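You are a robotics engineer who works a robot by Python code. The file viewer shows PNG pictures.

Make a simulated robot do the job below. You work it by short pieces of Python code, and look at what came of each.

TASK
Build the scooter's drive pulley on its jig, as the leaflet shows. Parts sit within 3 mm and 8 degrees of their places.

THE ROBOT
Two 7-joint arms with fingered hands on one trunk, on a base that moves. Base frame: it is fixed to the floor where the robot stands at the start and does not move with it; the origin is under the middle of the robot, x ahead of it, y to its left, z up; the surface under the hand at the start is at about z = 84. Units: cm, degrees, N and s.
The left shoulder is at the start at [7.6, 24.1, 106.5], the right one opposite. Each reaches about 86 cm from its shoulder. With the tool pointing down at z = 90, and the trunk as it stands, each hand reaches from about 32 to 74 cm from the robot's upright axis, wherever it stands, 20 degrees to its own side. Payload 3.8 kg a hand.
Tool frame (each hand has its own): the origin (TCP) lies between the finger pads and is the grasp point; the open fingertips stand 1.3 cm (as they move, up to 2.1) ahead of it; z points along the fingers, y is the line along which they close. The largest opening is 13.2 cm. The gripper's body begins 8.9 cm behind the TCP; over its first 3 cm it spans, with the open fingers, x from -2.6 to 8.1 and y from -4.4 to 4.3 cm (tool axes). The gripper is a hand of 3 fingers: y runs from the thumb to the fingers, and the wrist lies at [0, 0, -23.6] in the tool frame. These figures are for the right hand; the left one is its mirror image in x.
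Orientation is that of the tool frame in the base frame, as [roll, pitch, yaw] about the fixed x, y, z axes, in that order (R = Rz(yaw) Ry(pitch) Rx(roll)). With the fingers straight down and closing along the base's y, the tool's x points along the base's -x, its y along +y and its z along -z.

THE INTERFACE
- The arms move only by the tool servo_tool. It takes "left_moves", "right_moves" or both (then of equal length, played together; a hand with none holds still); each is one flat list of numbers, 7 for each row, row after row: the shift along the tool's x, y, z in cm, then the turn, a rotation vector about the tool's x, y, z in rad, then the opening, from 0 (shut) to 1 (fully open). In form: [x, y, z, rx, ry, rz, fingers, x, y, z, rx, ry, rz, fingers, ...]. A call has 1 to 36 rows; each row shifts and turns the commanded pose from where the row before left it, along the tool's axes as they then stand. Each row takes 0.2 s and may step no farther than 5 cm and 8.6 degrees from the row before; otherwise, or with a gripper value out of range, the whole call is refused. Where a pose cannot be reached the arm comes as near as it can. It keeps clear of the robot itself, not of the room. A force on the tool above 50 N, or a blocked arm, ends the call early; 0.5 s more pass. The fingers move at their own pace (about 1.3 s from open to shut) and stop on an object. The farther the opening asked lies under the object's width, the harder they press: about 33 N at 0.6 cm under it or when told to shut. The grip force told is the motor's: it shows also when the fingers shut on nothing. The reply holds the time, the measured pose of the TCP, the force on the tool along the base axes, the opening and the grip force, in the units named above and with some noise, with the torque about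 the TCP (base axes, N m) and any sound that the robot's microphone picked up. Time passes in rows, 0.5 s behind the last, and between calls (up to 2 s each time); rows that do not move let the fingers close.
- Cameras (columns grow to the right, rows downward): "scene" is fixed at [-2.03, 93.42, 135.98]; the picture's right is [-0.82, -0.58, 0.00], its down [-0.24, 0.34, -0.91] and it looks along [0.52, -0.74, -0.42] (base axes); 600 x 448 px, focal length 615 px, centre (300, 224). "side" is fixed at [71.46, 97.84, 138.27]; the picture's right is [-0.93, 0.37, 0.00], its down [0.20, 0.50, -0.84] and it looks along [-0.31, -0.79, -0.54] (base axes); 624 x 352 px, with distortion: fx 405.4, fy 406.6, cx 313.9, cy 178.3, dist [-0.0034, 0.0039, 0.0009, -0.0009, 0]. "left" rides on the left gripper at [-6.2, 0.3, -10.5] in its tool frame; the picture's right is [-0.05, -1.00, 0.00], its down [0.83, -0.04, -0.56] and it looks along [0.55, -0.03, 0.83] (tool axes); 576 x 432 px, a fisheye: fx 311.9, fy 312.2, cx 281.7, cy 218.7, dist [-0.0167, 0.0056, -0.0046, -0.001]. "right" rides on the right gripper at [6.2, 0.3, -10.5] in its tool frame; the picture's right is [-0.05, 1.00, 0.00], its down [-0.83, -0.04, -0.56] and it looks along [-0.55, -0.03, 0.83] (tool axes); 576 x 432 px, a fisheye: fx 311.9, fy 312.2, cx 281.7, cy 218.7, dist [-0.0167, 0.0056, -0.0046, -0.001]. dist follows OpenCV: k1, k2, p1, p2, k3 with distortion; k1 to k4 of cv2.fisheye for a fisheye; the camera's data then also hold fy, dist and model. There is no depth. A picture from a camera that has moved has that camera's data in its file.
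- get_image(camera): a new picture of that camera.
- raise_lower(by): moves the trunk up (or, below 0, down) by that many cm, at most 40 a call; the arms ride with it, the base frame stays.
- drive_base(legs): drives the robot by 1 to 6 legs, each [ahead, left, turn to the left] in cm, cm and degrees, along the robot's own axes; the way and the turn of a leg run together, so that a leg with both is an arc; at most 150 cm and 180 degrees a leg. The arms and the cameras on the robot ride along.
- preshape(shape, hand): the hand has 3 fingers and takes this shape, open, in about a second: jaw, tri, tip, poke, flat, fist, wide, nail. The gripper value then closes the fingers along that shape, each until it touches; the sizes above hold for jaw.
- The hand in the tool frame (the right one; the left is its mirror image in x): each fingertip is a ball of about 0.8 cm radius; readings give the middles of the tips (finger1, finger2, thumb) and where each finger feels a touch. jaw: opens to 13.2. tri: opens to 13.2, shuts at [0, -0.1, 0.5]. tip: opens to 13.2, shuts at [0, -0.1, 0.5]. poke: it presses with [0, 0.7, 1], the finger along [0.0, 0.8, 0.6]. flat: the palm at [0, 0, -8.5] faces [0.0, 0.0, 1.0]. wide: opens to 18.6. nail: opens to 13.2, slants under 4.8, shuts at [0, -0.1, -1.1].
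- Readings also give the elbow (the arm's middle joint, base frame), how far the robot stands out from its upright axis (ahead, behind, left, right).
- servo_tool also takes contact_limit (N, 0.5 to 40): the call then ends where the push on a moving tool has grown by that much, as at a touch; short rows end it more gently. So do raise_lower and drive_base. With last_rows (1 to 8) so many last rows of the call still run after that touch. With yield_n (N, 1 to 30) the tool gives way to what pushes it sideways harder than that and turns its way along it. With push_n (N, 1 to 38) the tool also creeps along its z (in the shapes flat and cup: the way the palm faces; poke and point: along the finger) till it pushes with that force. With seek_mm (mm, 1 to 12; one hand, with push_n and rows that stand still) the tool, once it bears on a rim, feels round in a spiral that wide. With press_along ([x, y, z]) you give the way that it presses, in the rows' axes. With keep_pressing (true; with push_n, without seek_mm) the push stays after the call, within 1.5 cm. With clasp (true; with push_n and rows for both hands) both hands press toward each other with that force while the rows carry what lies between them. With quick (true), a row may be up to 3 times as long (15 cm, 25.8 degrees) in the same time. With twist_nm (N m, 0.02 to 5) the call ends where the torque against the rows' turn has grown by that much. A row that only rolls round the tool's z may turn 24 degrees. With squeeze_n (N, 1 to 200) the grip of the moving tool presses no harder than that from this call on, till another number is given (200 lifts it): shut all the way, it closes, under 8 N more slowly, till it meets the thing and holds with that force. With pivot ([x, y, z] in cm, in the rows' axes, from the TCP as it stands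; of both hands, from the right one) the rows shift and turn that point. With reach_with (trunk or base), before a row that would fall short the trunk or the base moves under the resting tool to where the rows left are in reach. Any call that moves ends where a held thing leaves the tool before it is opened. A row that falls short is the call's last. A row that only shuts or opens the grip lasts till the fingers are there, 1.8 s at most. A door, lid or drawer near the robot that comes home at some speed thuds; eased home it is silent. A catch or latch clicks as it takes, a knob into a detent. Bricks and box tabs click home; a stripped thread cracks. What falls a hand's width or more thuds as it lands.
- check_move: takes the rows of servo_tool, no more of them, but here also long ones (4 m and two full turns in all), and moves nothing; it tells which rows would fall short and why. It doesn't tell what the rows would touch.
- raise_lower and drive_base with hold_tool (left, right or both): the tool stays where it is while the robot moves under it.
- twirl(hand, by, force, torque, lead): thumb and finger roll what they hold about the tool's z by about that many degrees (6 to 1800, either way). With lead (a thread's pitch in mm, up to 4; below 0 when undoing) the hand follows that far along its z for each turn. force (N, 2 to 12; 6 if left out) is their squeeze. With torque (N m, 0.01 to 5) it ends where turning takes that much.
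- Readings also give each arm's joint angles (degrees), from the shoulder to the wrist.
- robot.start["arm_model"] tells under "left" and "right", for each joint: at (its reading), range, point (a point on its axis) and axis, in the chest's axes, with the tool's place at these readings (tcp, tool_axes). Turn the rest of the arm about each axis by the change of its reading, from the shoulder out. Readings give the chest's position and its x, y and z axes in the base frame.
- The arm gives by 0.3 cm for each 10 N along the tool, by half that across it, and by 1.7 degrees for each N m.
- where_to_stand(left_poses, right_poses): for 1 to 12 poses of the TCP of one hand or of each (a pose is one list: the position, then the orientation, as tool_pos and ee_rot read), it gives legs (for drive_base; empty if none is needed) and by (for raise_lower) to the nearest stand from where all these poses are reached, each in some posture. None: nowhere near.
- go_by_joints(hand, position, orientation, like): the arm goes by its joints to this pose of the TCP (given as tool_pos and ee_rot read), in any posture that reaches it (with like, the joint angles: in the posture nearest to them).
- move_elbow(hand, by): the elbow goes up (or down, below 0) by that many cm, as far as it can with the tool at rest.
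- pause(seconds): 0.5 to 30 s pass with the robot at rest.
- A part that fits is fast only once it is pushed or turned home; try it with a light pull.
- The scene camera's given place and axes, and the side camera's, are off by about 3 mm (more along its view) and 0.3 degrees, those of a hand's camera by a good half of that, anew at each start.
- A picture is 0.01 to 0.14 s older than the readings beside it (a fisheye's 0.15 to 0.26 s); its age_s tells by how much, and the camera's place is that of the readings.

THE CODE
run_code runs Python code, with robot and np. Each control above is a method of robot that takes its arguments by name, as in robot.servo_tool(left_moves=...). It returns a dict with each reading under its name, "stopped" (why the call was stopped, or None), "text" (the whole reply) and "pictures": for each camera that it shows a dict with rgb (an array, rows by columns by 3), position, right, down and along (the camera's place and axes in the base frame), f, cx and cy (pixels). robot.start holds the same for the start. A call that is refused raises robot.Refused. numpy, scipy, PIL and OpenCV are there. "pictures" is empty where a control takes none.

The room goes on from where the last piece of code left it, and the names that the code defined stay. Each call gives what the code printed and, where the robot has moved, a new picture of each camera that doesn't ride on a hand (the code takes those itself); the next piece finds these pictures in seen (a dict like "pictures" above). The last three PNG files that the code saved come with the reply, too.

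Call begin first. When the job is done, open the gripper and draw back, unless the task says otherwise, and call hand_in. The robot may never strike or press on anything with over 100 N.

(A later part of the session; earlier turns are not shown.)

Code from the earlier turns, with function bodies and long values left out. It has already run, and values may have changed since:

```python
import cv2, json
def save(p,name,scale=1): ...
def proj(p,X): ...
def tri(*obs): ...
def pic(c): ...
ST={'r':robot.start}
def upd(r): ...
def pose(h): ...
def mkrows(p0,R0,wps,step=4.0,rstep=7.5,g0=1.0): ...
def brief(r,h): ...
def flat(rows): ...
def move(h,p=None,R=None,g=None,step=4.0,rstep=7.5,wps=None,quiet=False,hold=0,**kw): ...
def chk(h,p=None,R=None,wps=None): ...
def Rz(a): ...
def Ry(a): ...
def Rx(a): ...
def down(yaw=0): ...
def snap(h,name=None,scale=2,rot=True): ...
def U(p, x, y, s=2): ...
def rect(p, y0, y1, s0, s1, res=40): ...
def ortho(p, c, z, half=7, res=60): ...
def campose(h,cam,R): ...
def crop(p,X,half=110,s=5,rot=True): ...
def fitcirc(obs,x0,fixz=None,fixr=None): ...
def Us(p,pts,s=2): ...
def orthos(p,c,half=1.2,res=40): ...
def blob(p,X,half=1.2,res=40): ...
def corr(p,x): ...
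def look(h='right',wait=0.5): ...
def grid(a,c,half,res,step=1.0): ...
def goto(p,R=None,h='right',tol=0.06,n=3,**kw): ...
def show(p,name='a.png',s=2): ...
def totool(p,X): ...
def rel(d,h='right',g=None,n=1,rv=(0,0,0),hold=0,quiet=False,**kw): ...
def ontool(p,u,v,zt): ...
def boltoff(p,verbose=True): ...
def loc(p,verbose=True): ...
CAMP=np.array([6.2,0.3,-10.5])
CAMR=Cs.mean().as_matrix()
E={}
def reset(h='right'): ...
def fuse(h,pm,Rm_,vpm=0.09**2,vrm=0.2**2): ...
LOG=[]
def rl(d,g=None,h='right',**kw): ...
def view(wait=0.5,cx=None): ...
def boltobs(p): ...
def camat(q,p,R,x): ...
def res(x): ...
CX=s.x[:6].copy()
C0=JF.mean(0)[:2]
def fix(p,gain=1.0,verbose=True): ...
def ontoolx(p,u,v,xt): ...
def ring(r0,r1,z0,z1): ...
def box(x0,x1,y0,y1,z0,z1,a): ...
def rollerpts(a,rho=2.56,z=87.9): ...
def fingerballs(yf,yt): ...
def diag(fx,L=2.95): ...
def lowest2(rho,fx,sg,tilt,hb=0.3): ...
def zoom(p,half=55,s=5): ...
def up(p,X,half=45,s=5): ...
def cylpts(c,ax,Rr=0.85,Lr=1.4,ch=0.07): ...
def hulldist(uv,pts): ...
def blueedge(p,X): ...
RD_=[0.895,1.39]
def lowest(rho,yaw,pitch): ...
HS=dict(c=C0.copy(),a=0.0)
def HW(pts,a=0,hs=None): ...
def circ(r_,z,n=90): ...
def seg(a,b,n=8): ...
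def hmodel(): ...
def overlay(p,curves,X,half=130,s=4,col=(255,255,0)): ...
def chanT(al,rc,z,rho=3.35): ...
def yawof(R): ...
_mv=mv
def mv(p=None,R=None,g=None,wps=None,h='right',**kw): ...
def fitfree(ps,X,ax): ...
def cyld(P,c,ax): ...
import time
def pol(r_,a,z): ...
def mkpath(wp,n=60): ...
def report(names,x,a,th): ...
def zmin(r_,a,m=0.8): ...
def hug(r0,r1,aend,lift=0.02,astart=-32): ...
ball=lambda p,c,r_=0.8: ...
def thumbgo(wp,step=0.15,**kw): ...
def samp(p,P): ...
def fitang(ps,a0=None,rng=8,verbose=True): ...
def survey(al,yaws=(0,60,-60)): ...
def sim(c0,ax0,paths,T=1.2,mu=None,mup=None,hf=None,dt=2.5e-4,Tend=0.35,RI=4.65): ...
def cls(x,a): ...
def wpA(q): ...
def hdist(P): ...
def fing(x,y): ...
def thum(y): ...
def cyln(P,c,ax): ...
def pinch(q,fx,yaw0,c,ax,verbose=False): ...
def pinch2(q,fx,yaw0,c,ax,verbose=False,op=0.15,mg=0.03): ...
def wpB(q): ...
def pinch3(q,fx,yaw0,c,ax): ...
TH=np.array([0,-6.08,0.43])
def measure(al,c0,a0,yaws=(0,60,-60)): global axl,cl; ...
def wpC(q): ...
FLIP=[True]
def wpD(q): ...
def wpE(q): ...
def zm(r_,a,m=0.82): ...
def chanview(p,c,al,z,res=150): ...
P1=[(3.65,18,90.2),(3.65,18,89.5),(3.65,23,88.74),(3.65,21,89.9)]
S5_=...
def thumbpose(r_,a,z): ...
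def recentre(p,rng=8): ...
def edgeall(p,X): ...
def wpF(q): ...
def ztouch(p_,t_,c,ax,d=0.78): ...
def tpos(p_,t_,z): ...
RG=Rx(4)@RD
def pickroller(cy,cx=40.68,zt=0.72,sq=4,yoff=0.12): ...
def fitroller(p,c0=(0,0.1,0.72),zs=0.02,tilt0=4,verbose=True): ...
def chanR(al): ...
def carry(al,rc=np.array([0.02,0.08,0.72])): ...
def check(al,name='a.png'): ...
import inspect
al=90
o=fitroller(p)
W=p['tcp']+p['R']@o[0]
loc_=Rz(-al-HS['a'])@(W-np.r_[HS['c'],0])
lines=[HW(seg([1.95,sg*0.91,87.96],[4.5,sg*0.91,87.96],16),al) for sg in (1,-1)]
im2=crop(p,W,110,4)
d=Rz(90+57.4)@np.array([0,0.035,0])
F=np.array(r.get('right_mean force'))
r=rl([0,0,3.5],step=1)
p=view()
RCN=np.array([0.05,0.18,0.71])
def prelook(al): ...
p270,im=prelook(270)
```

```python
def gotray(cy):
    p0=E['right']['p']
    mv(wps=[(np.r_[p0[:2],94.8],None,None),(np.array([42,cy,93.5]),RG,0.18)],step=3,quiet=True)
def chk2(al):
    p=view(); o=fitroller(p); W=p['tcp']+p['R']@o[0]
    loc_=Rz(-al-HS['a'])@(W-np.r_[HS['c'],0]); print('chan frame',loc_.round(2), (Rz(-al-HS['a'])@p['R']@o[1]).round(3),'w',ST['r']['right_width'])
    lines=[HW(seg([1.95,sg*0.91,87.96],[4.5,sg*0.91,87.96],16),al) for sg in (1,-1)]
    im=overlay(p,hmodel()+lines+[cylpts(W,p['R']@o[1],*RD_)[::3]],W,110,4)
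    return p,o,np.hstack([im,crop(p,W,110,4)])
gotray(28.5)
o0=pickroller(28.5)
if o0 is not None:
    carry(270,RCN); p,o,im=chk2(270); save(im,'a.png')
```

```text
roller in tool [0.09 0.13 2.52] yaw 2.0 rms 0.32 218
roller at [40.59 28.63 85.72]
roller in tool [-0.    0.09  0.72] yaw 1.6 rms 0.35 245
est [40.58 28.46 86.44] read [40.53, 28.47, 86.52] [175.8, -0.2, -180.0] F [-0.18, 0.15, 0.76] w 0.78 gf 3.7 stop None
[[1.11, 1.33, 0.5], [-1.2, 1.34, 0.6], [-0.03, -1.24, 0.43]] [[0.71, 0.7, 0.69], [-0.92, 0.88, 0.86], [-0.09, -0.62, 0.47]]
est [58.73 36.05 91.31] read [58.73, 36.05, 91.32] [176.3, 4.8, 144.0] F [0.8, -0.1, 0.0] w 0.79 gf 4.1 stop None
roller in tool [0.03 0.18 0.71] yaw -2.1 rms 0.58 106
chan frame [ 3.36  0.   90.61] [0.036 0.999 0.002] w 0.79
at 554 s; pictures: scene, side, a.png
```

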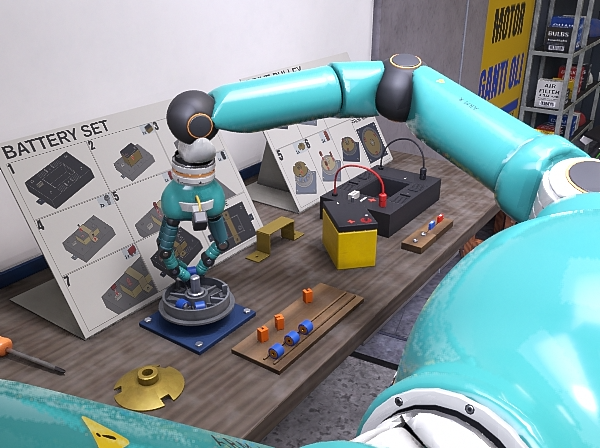

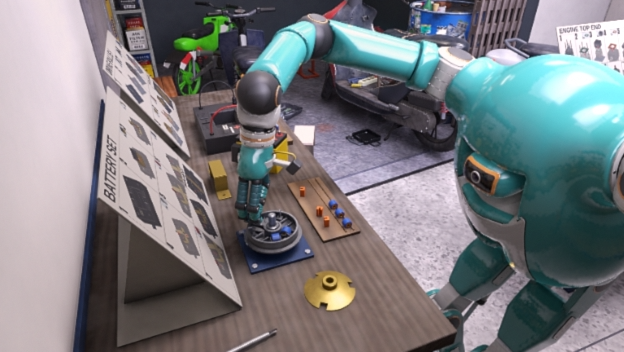

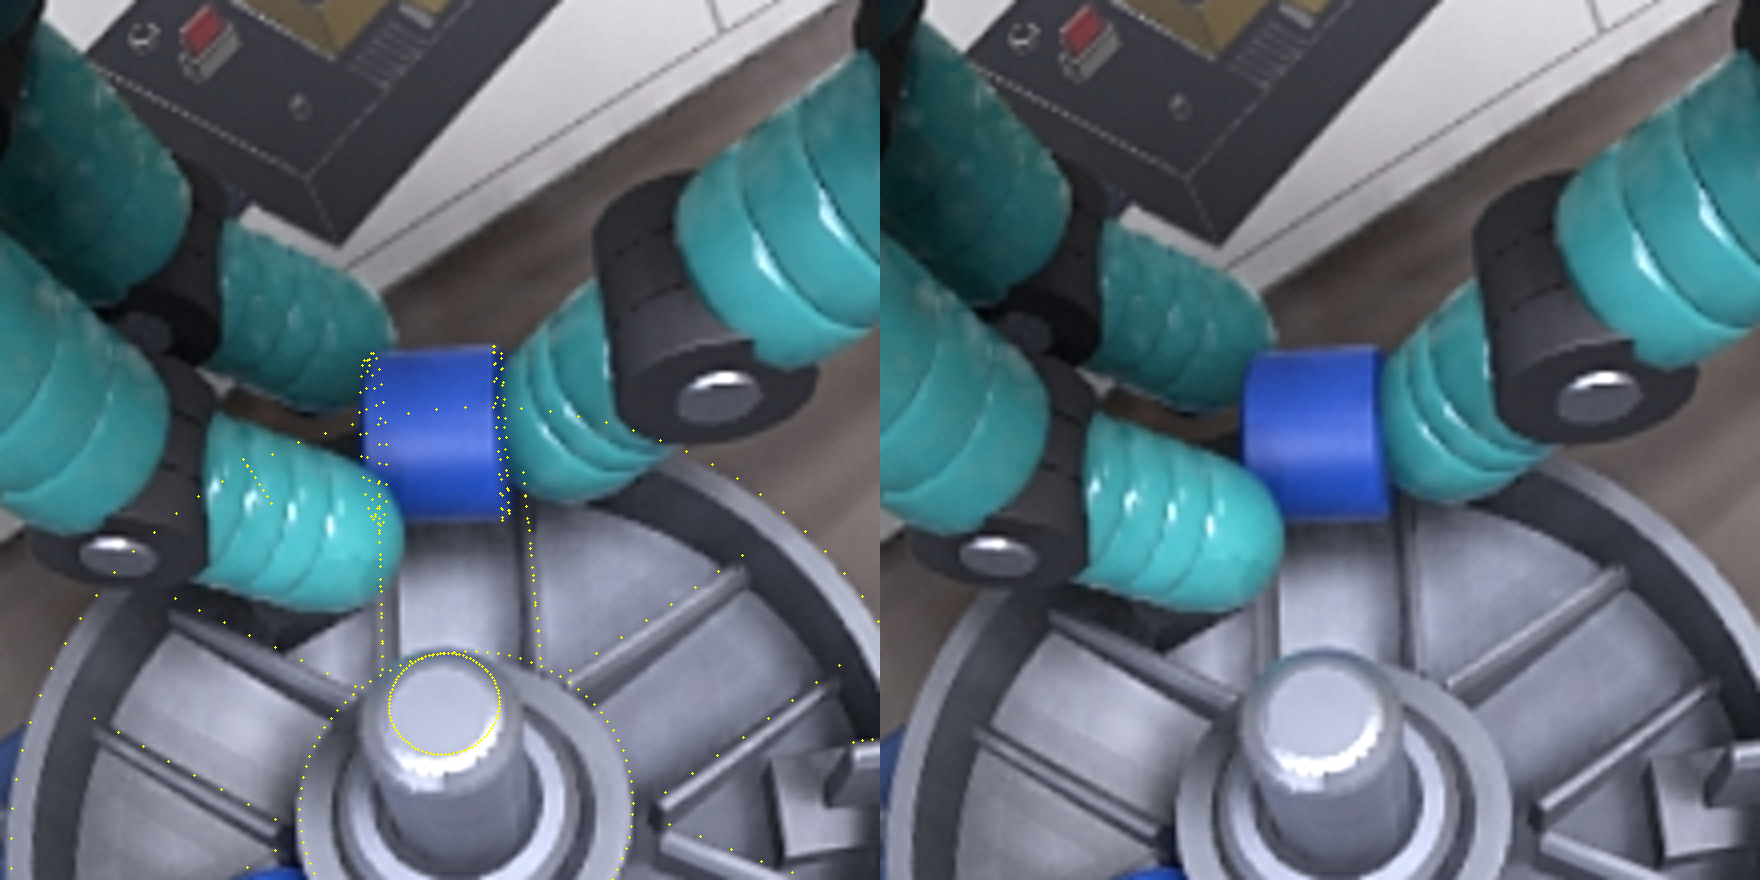

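```python
def drop(al,rc,z=89.62):
    r=mv(chanT(al,rc,z),step=0.3,hold=3); F=r.get('right_mean force')
    if F[2]>0.9:
        r=rl([0,0,0.15],hold=3)
    p=view(); W=p['tcp']+p['R']@rc; im0=crop(p,W,110,3)
    r=rl([0,0,0],g=0.16,hold=2)
    p=view(); im1=crop(p,W,110,3)
    r=mv(wps=[(E['right']['p']+[0,0,2.0],None,None),(E['right']['p']+[0,0,2.2],None,0.6)],step=1,hold=1,quiet=True)
    p=view(); x=recentre(p,6)
    return np.hstack([im0,im1,overlay(p,hmodel(),np.r_[C0,88.5],110,3)])
im=drop(270,o[0]); save(im,'a.png')
```

```text
est [58.72 36.09 90.32] read [58.73, 36.17, 90.31] [176.1, 4.8, 144.1] F [-0.09, -0.14, 0.43] w 0.83 gf 4.2 stop None
est [58.72 36.09 90.32] read [58.74, 36.18, 90.35] [176.1, 4.9, 144.1] F [-0.12, -0.01, 0.78] w 2.19 gf 0.1 stop None
housing angle 54.0 offset [0.02 0.11] score 23.9 median 1.2
at 560 s; pictures: scene, side, a.png
```

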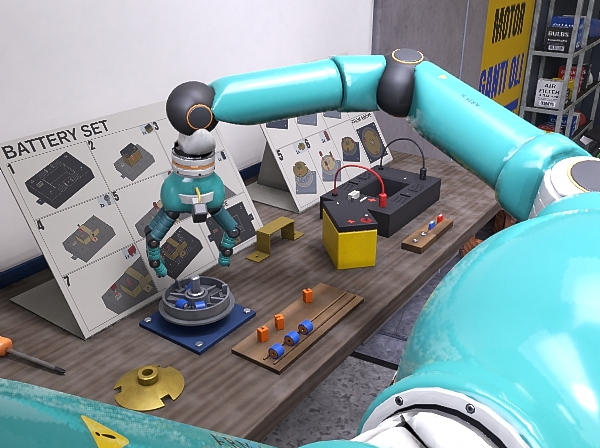

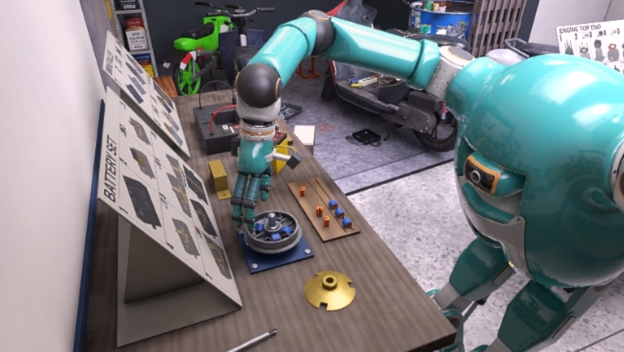

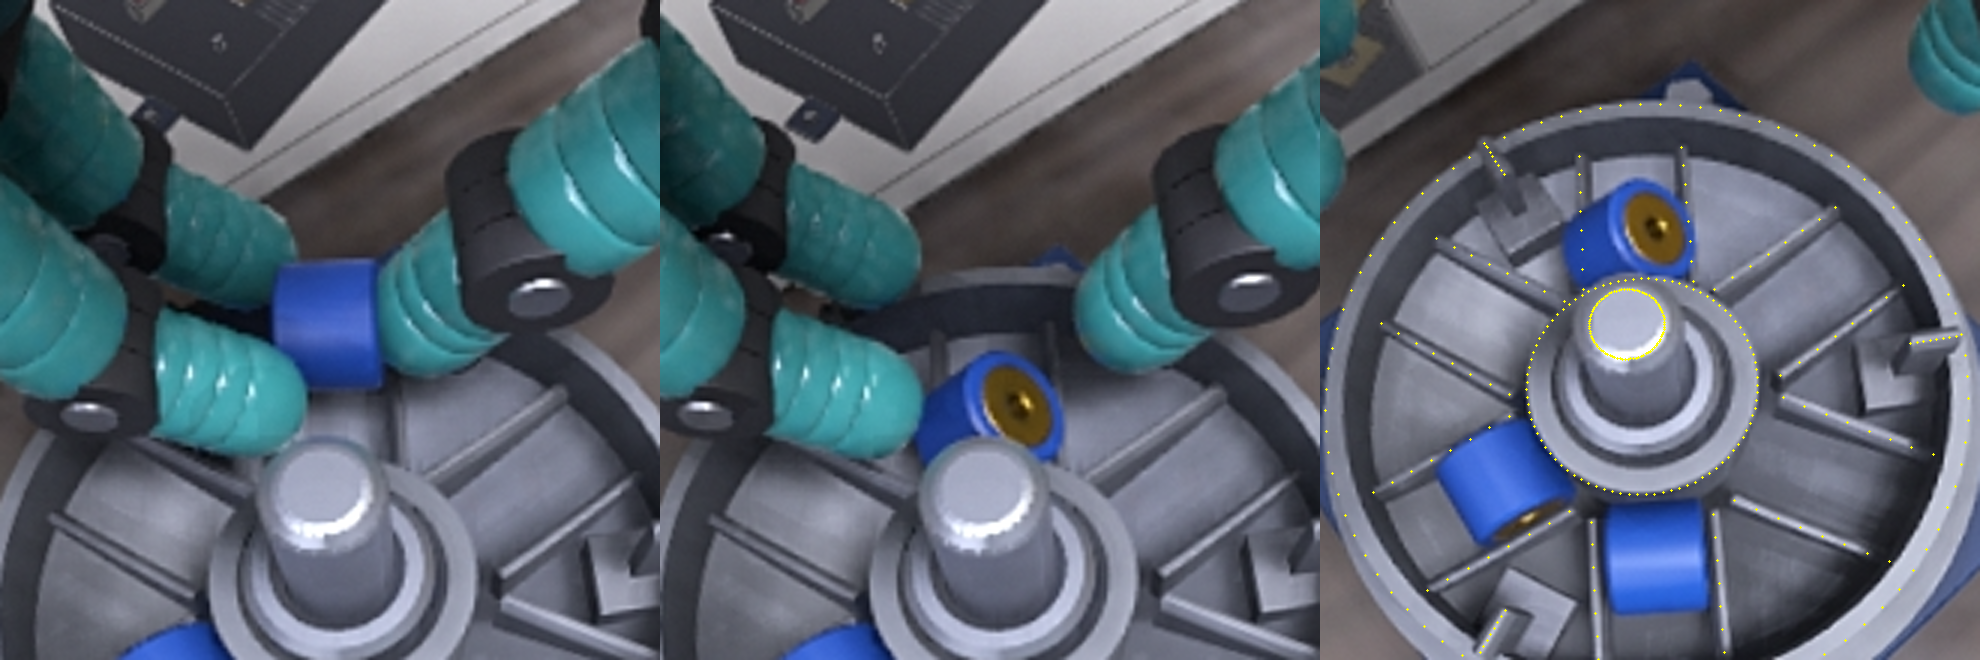

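```python
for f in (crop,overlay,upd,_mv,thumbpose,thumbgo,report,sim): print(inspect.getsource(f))
im_drop3=im.copy()
```

```text
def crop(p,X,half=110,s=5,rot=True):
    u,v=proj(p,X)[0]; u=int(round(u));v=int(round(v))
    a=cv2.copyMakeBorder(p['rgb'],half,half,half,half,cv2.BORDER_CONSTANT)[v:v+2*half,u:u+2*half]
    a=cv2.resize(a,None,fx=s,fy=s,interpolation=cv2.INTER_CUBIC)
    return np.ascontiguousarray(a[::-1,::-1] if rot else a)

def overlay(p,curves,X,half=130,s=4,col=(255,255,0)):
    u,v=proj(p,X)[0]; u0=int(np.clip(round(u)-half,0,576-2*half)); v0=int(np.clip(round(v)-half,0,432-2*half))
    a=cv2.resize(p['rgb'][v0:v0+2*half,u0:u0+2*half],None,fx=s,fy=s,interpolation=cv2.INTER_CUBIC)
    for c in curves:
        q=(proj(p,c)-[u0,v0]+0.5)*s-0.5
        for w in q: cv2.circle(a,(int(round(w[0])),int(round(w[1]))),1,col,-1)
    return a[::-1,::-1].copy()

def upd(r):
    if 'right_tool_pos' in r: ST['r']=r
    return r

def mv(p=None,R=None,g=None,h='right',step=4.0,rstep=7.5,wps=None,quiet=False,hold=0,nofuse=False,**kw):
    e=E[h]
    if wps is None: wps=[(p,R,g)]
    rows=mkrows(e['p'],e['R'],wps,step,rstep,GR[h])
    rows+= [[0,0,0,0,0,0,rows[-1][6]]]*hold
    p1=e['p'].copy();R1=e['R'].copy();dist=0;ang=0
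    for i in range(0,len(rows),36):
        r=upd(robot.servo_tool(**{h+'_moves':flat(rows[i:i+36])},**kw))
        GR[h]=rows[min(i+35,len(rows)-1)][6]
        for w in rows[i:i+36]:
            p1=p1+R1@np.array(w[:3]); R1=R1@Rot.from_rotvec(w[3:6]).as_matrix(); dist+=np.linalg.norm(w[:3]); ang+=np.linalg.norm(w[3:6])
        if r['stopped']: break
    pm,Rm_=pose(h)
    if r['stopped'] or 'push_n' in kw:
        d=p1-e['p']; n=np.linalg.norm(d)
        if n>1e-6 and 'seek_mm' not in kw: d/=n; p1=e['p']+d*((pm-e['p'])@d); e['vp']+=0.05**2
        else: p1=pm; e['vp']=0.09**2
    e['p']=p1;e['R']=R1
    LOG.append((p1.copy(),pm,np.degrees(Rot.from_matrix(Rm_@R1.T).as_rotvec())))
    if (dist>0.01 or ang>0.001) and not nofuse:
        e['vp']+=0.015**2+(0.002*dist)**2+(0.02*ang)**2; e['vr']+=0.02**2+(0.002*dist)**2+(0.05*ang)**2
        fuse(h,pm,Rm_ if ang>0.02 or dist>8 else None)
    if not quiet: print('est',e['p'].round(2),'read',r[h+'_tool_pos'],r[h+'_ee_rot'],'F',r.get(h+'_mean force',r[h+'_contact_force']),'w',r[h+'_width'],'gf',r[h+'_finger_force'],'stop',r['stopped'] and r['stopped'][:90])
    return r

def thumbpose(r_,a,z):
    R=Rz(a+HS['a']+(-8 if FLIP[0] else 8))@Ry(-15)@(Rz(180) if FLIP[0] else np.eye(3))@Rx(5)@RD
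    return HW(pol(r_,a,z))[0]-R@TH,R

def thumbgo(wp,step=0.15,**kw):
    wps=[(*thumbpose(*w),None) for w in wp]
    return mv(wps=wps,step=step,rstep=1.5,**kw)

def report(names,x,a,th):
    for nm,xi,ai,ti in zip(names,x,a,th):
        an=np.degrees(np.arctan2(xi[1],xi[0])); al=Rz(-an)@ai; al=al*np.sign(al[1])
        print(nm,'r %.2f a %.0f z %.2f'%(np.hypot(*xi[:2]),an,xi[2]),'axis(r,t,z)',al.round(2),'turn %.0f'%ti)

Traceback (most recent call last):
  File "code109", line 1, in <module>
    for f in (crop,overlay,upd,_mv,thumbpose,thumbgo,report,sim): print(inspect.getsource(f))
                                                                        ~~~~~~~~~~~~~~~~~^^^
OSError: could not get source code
at 560 s; pictures: none, as the robot has not moved
```

```python
im_drop3=im.copy()
for L in LOG[-12:]: print(L[0].round(2),(L[1]-L[0]).round(2),L[2].round(2))
mv(np.r_[E['right']['p'][:2],95],g=0.8,quiet=True)
c0=pol(2.6,272,88.4)
a0=[Rz(270)@np.array([0,np.cos(t),-np.sin(t)]) for t in np.radians([35,50])]
im=measure(270-360,c0,a0,yaws=(0,-60,60))
save(im,'a.png')
```

```text
[53.31 39.82 90.29] [ 0.03  0.01 -0.05] [-0.03 -0.05  0.25]
[53.31 39.82 90.27] [ 0.02  0.02 -0.02] [-0.03 -0.05  0.25]
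[53.31 39.82 93.77] [-0.06 -0.01  0.21] [-0.03 -0.05  0.25]
[58.84 36.33 91.7 ] [-0.02  0.06 -0.03] [ 0.08 -0.05  0.11]
[42.  28.5 93.5] [ 0.06 -0.07 -0.08] [ 0.  -0.4 -0. ]
[40.68 28.33 88.23] [-0.   -0.03 -0.04] [-0.   0.4  0.2]
[40.59 28.46 86.43] [-0.05  0.01  0.05] [ 0.1  0.1 -0. ]
[40.58 28.46 86.44] [-0.05  0.01  0.08] [ 0.2  0.2 -0. ]
[58.73 36.04 91.3 ] [-0.    0.01  0.02] [-0.12  0.34  0.23]
[58.72 36.05 90.32] [ 0.01  0.12 -0.01] [0.07 0.12 0.28]
[58.72 36.09 90.32] [0.02 0.09 0.03] [0.01 0.04 0.28]
[58.72 36.09 92.52] [-0.02 -0.08 -0.04] [0.13 0.2  0.28]
housing angle 54.2 offset [-0.03  0.03] score 21.9 median 0.9
now r 2.65 a -87 z 88.10 axis(r,t,z) [ 0.04  0.66 -0.75] turn 0
at 569 s; pictures: scene, side, a.png
```

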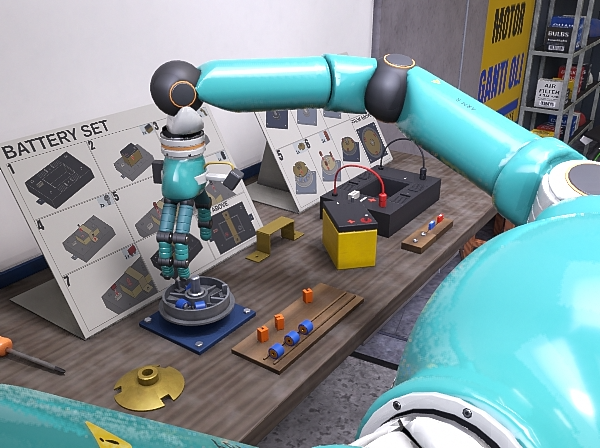

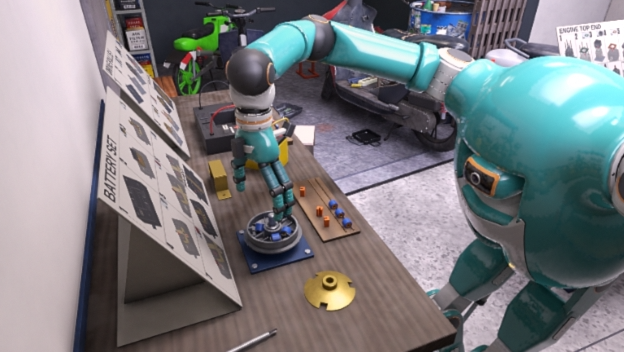

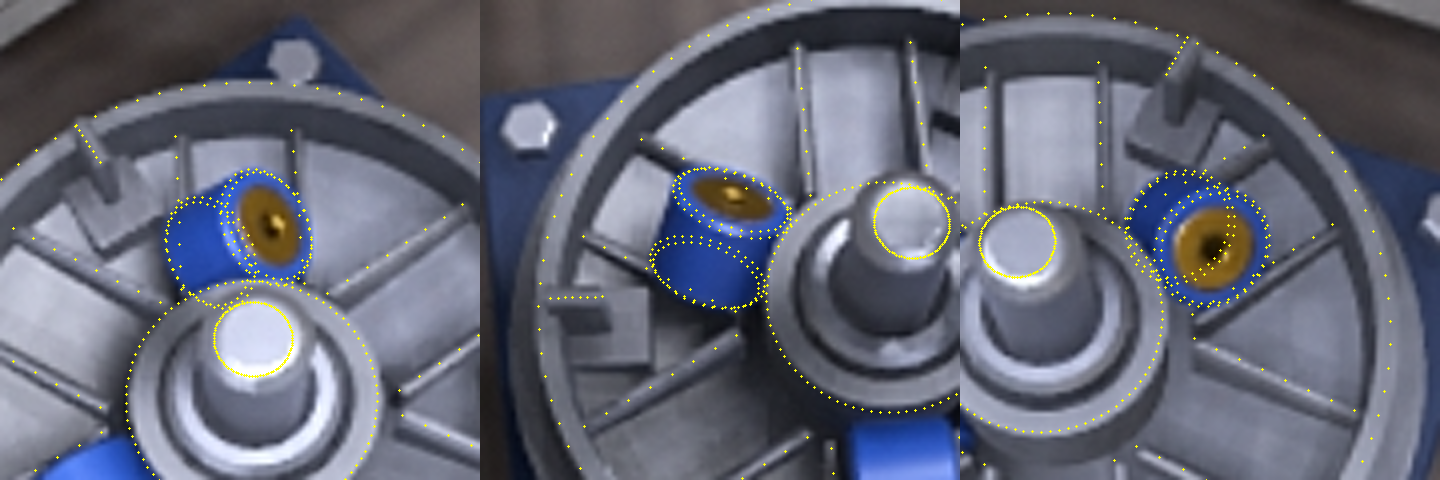

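```python
import linecache
ks=sorted([k for k in linecache.cache if k.startswith('code')],key=lambda k:int(k[4:]))
print(ks)
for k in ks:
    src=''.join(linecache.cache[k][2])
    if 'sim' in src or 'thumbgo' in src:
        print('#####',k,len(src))
```

```text
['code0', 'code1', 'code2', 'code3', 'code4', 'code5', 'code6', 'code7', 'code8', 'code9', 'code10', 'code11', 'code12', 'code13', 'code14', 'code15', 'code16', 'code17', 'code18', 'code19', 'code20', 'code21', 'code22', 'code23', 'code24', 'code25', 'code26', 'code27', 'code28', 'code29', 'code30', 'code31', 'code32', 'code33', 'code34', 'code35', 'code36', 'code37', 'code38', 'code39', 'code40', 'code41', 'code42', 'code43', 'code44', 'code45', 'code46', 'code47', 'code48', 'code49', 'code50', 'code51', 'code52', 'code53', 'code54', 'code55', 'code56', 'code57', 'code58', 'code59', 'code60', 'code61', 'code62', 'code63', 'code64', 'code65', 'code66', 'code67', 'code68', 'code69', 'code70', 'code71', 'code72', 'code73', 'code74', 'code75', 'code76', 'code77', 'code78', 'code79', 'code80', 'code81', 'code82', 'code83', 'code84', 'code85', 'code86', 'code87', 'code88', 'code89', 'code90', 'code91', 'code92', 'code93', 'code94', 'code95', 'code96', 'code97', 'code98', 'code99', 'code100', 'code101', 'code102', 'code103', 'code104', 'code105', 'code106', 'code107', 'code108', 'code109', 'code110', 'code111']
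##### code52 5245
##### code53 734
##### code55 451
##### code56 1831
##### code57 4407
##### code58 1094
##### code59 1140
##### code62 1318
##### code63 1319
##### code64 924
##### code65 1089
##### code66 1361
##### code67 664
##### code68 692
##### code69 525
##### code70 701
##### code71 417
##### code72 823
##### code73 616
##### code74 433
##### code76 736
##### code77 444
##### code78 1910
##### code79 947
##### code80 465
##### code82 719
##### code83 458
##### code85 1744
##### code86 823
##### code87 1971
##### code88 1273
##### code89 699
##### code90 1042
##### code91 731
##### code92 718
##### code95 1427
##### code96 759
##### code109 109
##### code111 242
at 569 s; pictures: none, as the robot has not moved
```

```python
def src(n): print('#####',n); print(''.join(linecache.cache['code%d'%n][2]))
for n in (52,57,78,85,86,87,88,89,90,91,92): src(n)
```

```text
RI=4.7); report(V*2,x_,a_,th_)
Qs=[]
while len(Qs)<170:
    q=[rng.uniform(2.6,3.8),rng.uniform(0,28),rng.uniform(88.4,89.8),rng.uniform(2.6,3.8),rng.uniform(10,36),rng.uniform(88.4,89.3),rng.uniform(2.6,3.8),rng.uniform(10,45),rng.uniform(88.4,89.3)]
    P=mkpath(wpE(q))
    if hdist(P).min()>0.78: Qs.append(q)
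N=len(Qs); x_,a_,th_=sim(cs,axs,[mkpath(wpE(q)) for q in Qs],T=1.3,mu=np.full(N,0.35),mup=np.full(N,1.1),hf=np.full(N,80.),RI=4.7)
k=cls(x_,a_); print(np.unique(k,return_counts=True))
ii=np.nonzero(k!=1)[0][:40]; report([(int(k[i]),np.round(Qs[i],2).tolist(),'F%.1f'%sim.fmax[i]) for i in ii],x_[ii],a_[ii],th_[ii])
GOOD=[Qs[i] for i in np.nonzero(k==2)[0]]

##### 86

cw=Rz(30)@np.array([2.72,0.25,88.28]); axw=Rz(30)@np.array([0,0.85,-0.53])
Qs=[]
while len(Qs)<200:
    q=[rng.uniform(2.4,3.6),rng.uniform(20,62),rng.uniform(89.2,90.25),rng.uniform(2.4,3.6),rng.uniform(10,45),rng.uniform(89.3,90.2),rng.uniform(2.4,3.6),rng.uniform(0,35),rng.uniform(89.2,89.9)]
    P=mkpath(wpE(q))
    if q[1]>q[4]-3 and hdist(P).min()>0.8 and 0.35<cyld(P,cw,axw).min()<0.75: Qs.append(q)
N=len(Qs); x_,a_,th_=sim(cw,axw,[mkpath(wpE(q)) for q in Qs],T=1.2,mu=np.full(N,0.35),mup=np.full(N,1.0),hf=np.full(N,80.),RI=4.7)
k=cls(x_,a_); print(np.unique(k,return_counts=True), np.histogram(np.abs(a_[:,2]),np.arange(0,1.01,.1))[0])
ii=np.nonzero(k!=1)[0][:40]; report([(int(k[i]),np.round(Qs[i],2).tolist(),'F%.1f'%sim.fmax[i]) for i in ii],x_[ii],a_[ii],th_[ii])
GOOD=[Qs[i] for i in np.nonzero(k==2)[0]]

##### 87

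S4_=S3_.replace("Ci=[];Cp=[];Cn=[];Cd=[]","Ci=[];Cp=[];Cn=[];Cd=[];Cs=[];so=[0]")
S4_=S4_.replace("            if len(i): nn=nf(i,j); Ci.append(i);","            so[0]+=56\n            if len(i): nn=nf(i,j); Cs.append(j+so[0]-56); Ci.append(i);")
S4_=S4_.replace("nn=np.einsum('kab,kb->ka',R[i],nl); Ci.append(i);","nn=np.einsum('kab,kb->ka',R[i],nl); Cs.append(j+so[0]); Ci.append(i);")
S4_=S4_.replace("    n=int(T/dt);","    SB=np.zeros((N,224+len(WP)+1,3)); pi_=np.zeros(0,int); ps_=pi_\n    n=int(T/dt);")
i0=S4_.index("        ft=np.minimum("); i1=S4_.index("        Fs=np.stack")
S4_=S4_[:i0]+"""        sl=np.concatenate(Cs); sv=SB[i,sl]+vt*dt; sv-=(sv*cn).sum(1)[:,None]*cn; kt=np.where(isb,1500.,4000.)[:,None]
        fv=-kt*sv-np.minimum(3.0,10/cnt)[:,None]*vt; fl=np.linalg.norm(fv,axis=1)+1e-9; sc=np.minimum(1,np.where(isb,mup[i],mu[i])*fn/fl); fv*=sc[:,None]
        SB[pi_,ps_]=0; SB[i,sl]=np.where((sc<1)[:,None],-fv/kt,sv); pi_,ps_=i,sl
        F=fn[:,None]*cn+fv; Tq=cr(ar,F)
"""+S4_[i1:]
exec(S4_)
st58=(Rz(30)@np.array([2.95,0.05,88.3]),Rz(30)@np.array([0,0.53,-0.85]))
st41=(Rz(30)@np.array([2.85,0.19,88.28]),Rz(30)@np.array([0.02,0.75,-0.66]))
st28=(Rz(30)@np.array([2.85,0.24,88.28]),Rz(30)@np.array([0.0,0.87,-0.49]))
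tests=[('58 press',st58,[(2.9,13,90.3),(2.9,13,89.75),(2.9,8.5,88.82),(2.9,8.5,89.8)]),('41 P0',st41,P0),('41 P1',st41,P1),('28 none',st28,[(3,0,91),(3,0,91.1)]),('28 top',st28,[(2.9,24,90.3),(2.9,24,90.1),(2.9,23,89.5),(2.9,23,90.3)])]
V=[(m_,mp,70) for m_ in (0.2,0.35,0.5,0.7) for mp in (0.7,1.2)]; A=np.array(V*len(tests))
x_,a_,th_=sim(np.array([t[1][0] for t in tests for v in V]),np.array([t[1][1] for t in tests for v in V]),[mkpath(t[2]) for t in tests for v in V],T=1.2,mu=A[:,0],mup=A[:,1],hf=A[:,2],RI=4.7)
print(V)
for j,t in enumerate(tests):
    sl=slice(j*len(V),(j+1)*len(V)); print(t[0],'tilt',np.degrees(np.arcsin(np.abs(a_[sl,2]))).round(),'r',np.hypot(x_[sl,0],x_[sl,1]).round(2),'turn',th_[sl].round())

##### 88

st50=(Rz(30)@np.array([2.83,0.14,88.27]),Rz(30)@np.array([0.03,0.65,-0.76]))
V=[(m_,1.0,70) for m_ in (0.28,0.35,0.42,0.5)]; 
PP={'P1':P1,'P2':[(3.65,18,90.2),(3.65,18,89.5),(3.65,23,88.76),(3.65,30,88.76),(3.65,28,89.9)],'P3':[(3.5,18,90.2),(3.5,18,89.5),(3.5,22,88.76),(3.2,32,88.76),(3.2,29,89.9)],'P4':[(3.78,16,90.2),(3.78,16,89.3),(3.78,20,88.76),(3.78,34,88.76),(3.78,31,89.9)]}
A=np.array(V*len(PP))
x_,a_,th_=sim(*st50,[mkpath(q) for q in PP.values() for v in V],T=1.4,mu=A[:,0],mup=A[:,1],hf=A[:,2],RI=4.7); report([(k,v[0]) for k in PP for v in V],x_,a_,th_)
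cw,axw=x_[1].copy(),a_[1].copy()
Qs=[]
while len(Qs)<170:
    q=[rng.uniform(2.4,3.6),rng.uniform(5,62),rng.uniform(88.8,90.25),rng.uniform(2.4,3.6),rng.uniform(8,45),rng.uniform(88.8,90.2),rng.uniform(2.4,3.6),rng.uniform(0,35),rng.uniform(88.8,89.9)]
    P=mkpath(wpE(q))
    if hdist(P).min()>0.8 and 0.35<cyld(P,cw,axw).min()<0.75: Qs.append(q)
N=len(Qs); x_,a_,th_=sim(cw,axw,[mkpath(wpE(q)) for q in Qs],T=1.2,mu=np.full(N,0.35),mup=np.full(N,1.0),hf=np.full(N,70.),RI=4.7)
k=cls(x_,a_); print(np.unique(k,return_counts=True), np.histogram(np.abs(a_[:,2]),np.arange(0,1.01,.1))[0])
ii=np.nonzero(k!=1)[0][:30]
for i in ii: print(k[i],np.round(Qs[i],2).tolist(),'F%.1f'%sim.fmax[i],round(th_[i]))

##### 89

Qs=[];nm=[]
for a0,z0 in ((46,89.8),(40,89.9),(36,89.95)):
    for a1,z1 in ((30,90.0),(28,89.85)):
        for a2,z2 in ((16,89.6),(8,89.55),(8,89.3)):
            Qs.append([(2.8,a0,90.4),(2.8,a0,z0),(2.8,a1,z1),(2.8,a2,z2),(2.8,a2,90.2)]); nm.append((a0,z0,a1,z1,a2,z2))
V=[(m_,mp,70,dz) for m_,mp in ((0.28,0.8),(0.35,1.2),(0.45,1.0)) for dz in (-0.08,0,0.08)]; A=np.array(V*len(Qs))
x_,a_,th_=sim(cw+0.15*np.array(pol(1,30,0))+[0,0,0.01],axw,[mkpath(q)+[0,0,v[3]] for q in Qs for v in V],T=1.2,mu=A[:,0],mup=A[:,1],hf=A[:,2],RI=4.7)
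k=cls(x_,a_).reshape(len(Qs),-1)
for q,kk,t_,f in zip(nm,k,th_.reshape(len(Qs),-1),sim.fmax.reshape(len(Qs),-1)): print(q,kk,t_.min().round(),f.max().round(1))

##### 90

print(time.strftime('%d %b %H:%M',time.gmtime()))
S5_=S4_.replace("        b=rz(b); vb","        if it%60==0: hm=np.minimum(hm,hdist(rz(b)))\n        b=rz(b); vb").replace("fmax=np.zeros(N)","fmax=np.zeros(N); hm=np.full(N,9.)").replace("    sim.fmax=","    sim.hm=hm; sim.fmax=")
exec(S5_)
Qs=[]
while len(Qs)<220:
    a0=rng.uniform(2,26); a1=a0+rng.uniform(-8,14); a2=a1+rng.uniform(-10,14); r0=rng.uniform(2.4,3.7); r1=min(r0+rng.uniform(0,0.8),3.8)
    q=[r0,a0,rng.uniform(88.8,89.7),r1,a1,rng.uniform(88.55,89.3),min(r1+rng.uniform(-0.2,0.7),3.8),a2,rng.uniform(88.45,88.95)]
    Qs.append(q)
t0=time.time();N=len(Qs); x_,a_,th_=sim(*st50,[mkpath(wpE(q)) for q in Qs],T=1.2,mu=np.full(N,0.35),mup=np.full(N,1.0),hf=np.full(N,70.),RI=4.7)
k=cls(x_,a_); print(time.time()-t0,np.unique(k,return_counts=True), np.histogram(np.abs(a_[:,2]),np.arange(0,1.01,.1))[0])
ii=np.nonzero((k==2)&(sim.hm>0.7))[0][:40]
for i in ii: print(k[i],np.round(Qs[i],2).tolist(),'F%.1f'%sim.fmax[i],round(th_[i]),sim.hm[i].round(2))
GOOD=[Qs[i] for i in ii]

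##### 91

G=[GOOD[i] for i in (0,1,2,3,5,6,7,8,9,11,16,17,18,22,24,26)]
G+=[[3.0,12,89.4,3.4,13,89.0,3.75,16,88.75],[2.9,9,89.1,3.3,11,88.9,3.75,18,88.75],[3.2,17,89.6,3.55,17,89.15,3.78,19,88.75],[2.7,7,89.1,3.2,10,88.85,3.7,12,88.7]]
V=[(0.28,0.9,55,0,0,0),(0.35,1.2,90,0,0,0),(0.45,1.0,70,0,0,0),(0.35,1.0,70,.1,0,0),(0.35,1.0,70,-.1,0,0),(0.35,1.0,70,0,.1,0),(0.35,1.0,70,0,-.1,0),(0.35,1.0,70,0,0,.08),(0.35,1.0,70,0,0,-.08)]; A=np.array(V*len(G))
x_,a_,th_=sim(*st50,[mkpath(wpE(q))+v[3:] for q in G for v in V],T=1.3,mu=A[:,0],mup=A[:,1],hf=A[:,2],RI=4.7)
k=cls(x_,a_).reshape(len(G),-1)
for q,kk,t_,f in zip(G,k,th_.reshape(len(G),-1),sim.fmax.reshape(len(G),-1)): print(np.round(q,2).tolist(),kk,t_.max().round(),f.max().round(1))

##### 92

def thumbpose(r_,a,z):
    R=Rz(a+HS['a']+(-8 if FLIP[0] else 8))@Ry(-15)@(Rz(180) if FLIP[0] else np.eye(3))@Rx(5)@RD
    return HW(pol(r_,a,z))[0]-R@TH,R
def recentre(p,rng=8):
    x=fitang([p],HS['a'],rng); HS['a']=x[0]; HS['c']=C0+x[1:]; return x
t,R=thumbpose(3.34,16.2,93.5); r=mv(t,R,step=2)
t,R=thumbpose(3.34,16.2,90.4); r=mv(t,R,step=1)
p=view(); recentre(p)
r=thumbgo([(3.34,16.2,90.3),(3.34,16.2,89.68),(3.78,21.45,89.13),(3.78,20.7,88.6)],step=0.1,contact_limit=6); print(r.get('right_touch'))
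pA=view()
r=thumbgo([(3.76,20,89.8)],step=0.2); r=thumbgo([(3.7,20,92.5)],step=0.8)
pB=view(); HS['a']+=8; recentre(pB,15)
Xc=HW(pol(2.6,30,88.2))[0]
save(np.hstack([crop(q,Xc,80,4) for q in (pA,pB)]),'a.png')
at 569 s; pictures: none, as the robot has not moved
```

```python
print(S5_)
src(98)
def fakep(tcp,R):
    q=dict(p); q['position']=tcp+R@CAMP; q['right'],q['down'],q['along']=(R@CAMR).T
    q=corr(q,CX); q['tcp']=tcp; q['R']=R; return q
HSs=dict(HS); HS['a']=53.7; HS['c']=C0+[0.05,-0.03]
R_=chanR(270); q=fakep(np.array([58.72,36.09,90.32]),R_); W=q['tcp']+R_@o[0]
u,v=proj(q,W)[0]; u=int(round(u)); v=int(round(v))
rgb=np.zeros((432,576,3),np.uint8); sm=cv2.resize(im_drop3[:,:660][::-1,::-1],(220,220),interpolation=cv2.INTER_AREA)
rgb[v-110:v+110,u-110:u+110]=sm; q['rgb']=rgb
o3=fitroller(q); W=q['tcp']+R_@o3[0]
x=fitang([q],53.7,3)
lines=[HW(seg([1.95,sg*0.91,87.96],[4.5,sg*0.91,87.96],16),270) for sg in (1,-1)]
save(np.hstack([overlay(q,hmodel()+lines+[cylpts(W,R_@o3[1],*RD_)[::3]],W,80,6),crop(q,W,80,6)]),'a.png')
print(Rz(-270-HS['a'])@(W-np.r_[HS['c'],0]))
HS.update(HSs)
```

```text
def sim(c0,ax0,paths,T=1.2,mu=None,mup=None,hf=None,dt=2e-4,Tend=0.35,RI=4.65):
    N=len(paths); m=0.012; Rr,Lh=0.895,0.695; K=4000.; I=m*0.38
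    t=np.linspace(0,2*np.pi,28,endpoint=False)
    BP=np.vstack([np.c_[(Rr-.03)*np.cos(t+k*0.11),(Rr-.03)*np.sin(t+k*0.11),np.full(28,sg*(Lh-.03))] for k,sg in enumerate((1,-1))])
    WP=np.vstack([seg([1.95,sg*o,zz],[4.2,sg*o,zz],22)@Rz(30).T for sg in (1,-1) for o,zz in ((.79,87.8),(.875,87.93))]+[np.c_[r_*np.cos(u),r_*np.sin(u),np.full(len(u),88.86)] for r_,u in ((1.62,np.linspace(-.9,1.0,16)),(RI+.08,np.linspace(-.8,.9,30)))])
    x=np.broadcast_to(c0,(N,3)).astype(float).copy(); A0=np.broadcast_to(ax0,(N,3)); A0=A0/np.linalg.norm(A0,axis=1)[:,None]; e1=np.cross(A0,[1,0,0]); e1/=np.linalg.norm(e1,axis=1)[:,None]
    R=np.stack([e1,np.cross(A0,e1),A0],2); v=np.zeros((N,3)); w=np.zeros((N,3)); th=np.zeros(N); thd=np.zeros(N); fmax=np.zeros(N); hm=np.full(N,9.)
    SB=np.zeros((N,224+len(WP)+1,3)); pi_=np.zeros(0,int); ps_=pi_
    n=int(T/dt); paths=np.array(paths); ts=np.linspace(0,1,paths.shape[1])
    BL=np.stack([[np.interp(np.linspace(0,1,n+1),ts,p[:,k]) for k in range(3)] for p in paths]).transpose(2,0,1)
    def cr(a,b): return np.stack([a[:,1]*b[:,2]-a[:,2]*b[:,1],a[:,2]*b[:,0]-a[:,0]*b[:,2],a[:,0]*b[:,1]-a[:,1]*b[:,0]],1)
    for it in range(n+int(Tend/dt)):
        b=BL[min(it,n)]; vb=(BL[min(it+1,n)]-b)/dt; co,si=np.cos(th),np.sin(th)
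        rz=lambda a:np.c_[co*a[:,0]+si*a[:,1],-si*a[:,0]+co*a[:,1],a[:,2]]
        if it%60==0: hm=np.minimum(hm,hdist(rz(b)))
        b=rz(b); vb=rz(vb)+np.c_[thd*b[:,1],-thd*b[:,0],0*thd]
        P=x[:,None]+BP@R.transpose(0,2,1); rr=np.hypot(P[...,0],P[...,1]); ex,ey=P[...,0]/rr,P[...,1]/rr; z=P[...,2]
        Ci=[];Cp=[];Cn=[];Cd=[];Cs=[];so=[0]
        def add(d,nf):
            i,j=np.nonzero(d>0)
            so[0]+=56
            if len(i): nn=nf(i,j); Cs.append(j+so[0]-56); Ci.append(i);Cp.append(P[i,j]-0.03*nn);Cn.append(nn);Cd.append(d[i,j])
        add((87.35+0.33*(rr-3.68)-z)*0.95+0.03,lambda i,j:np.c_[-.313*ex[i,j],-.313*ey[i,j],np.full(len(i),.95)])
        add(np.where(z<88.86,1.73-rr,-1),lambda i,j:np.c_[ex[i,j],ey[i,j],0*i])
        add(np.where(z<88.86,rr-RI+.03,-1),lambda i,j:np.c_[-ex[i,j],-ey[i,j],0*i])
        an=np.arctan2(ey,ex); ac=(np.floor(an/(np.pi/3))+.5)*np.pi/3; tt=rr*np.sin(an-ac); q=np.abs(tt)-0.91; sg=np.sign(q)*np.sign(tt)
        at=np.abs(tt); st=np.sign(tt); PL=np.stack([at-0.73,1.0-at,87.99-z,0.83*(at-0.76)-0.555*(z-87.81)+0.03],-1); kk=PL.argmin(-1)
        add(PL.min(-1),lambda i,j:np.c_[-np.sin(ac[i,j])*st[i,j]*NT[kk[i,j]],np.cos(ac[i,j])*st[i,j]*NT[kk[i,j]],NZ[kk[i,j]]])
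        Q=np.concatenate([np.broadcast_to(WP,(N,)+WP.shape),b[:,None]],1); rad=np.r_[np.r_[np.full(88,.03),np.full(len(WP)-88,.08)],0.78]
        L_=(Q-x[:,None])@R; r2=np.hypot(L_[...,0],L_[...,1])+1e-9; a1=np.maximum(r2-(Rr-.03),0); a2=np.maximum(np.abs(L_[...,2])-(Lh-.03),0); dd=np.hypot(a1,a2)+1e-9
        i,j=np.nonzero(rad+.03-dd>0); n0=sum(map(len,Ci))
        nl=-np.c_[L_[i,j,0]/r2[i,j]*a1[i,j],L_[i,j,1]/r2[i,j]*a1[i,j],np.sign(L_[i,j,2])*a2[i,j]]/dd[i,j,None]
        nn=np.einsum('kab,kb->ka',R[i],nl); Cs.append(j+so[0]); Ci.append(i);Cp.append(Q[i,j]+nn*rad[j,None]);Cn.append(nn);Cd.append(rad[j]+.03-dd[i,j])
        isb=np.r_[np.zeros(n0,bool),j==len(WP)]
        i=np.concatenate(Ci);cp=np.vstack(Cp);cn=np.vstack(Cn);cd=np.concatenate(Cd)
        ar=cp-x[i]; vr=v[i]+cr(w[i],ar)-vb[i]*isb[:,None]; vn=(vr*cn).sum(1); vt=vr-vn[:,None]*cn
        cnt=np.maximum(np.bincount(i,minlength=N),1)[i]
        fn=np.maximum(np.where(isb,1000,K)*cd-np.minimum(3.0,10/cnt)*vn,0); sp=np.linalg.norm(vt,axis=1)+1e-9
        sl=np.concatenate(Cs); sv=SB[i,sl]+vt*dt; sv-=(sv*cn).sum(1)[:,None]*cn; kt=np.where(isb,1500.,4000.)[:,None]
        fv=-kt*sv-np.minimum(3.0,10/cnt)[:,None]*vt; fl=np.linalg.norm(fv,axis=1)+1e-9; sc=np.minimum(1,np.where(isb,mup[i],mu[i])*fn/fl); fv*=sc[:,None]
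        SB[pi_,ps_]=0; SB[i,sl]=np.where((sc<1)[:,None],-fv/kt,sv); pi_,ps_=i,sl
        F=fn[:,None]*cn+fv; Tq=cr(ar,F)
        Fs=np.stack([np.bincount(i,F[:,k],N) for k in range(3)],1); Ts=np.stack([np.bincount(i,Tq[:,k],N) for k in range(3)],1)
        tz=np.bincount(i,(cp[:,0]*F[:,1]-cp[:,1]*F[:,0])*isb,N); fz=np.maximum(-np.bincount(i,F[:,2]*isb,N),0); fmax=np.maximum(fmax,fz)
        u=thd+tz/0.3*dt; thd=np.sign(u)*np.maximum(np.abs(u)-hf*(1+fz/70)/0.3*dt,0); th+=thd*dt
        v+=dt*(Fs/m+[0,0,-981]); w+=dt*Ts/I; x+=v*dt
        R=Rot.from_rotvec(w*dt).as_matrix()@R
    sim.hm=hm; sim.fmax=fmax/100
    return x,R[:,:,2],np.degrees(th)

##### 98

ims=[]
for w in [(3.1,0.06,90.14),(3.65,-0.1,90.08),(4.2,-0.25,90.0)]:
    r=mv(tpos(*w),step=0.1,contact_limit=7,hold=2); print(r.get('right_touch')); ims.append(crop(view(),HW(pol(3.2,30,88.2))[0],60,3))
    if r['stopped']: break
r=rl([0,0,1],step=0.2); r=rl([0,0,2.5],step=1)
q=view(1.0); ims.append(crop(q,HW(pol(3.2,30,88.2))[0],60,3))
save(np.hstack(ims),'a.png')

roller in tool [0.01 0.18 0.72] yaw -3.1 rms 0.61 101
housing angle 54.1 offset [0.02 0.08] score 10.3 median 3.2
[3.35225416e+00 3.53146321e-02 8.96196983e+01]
at 569 s; pictures: a.png
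```

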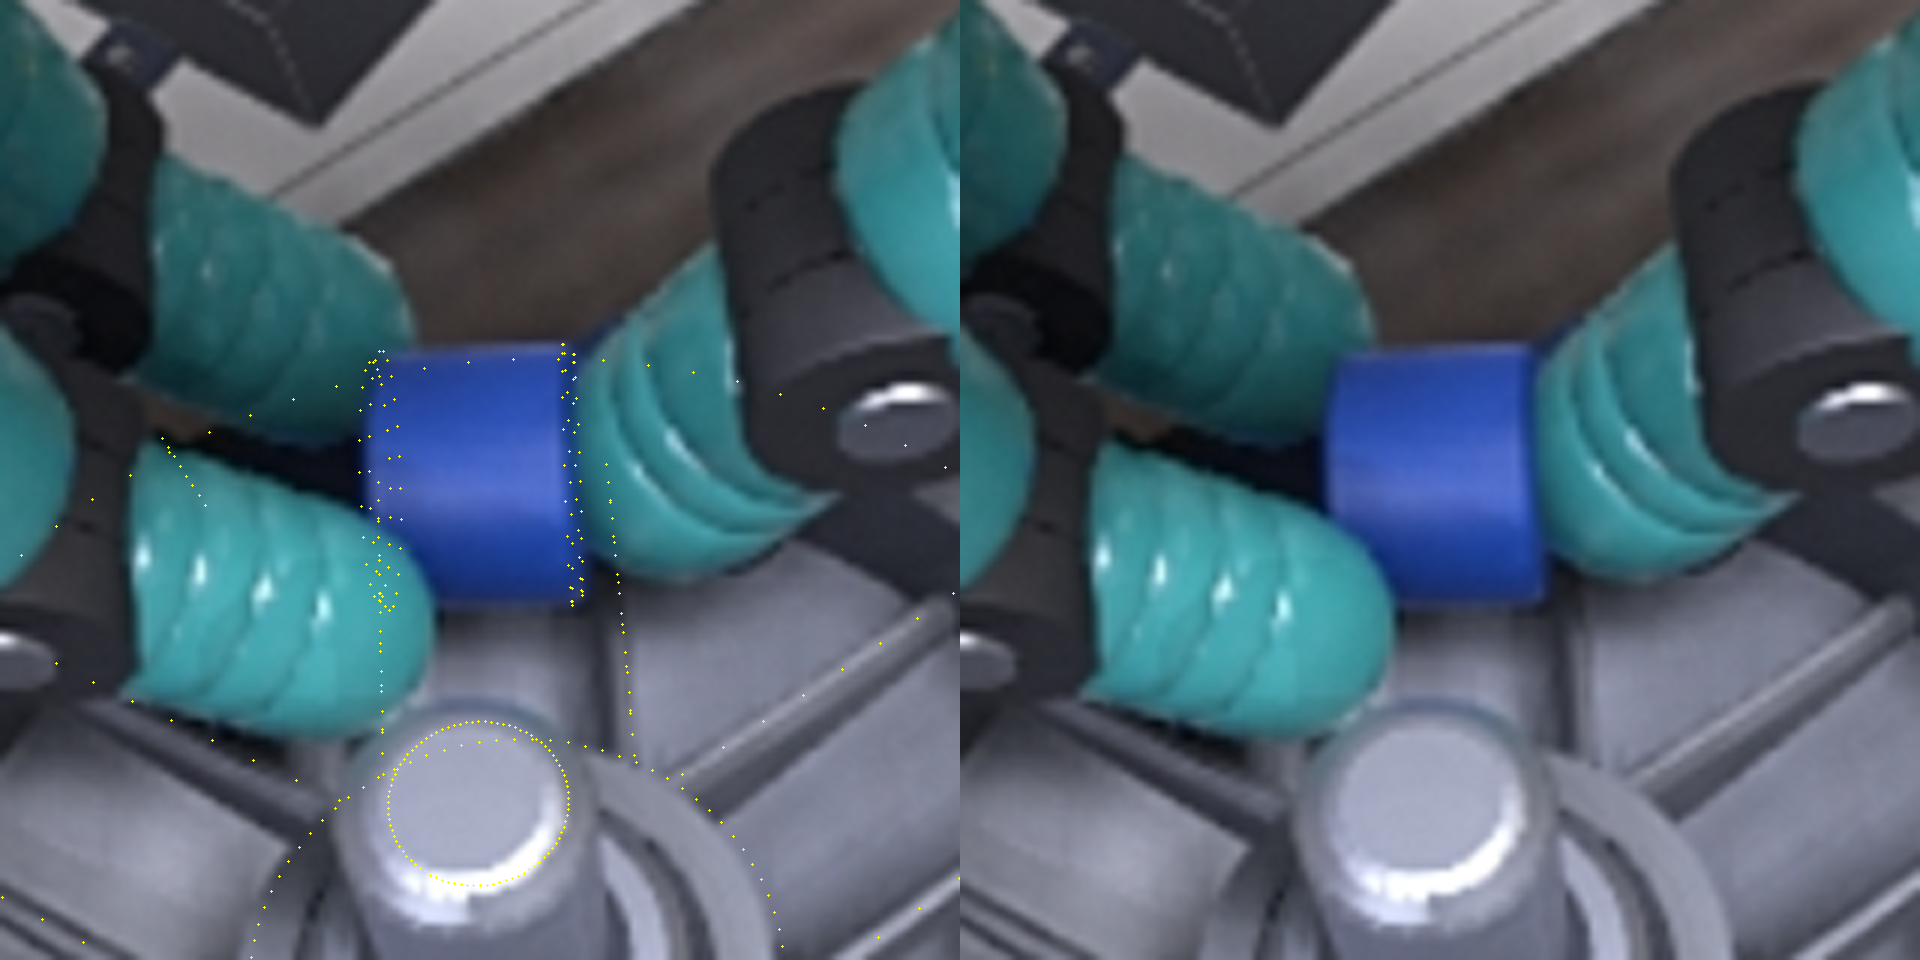

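```python
print(FLIP,TH)
s0=(Rz(30)@np.array([2.66,0.12,88.23]),Rz(30)@np.array([0.03,0.66,-0.75]))
P92=[(3.34,16.2,90.3),(3.34,16.2,89.68),(3.78,21.45,89.13),(3.78,20.7,88.6),(3.76,20,89.8)]
G={'none':[(3,0,91),(3,0,91.1)],'92':P92,'P1':P1}
for dr in (-0.15,-0.3):
    G['92%+.2f'%dr]=[(a+dr,b,c) for a,b,c in P92]
V=[(0.28,0.9,55),(0.35,1.0,70),(0.45,1.1,90)]; A=np.array(V*len(G))
t0=time.time()
x_,a_,th_=sim(*s0,[mkpath(q) for q in G.values() for v in V],T=1.3,mu=A[:,0],mup=A[:,1],hf=A[:,2],RI=4.7)
report([(k,v[0]) for k in G for v in V],x_,a_,th_); print(time.time()-t0)
```

```text
[False] [ 0.   -6.08  0.43]
('none', 0.28) r 2.68 a 33 z 88.22 axis(r,t,z) [ 0.03  0.68 -0.73] turn 0
('none', 0.35) r 2.64 a 32 z 88.22 axis(r,t,z) [ 0.03  0.68 -0.74] turn 0
('none', 0.45) r 2.61 a 32 z 88.22 axis(r,t,z) [ 0.03  0.67 -0.74] turn 0
('92', 0.28) r 2.46 a 30 z 87.91 axis(r,t,z) [ 0.  1. -0.] turn 11
('92', 0.35) r 2.46 a 30 z 87.91 axis(r,t,z) [ 0.  1. -0.] turn 11
('92', 0.45) r 2.51 a 30 z 87.93 axis(r,t,z) [-0.04  1.   -0.02] turn 11
('P1', 0.28) r 2.57 a 35 z 88.30 axis(r,t,z) [ 0.08  0.88 -0.48] turn 12
('P1', 0.35) r 2.56 a 35 z 88.31 axis(r,t,z) [ 0.08  0.91 -0.4 ] turn 12
('P1', 0.45) r 2.55 a 34 z 88.28 axis(r,t,z) [ 0.07  0.93 -0.37] turn 11
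('92-0.15', 0.28) r 2.46 a 30 z 87.91 axis(r,t,z) [0. 1. 0.] turn 11
('92-0.15', 0.35) r 2.46 a 31 z 87.91 axis(r,t,z) [-0.  1.  0.] turn 12
('92-0.15', 0.45) r 2.59 a 33 z 88.22 axis(r,t,z) [ 0.04  0.71 -0.7 ] turn 4
('92-0.30', 0.28) r 2.73 a 35 z 88.32 axis(r,t,z) [ 0.08  0.91 -0.41] turn 12
('92-0.30', 0.35) r 2.60 a 33 z 88.22 axis(r,t,z) [ 0.04  0.71 -0.71] turn 5
('92-0.30', 0.45) r 2.62 a 32 z 88.22 axis(r,t,z) [ 0.03  0.66 -0.75] turn 3
13.617892980575562
at 569 s; pictures: none, as the robot has not moved
```

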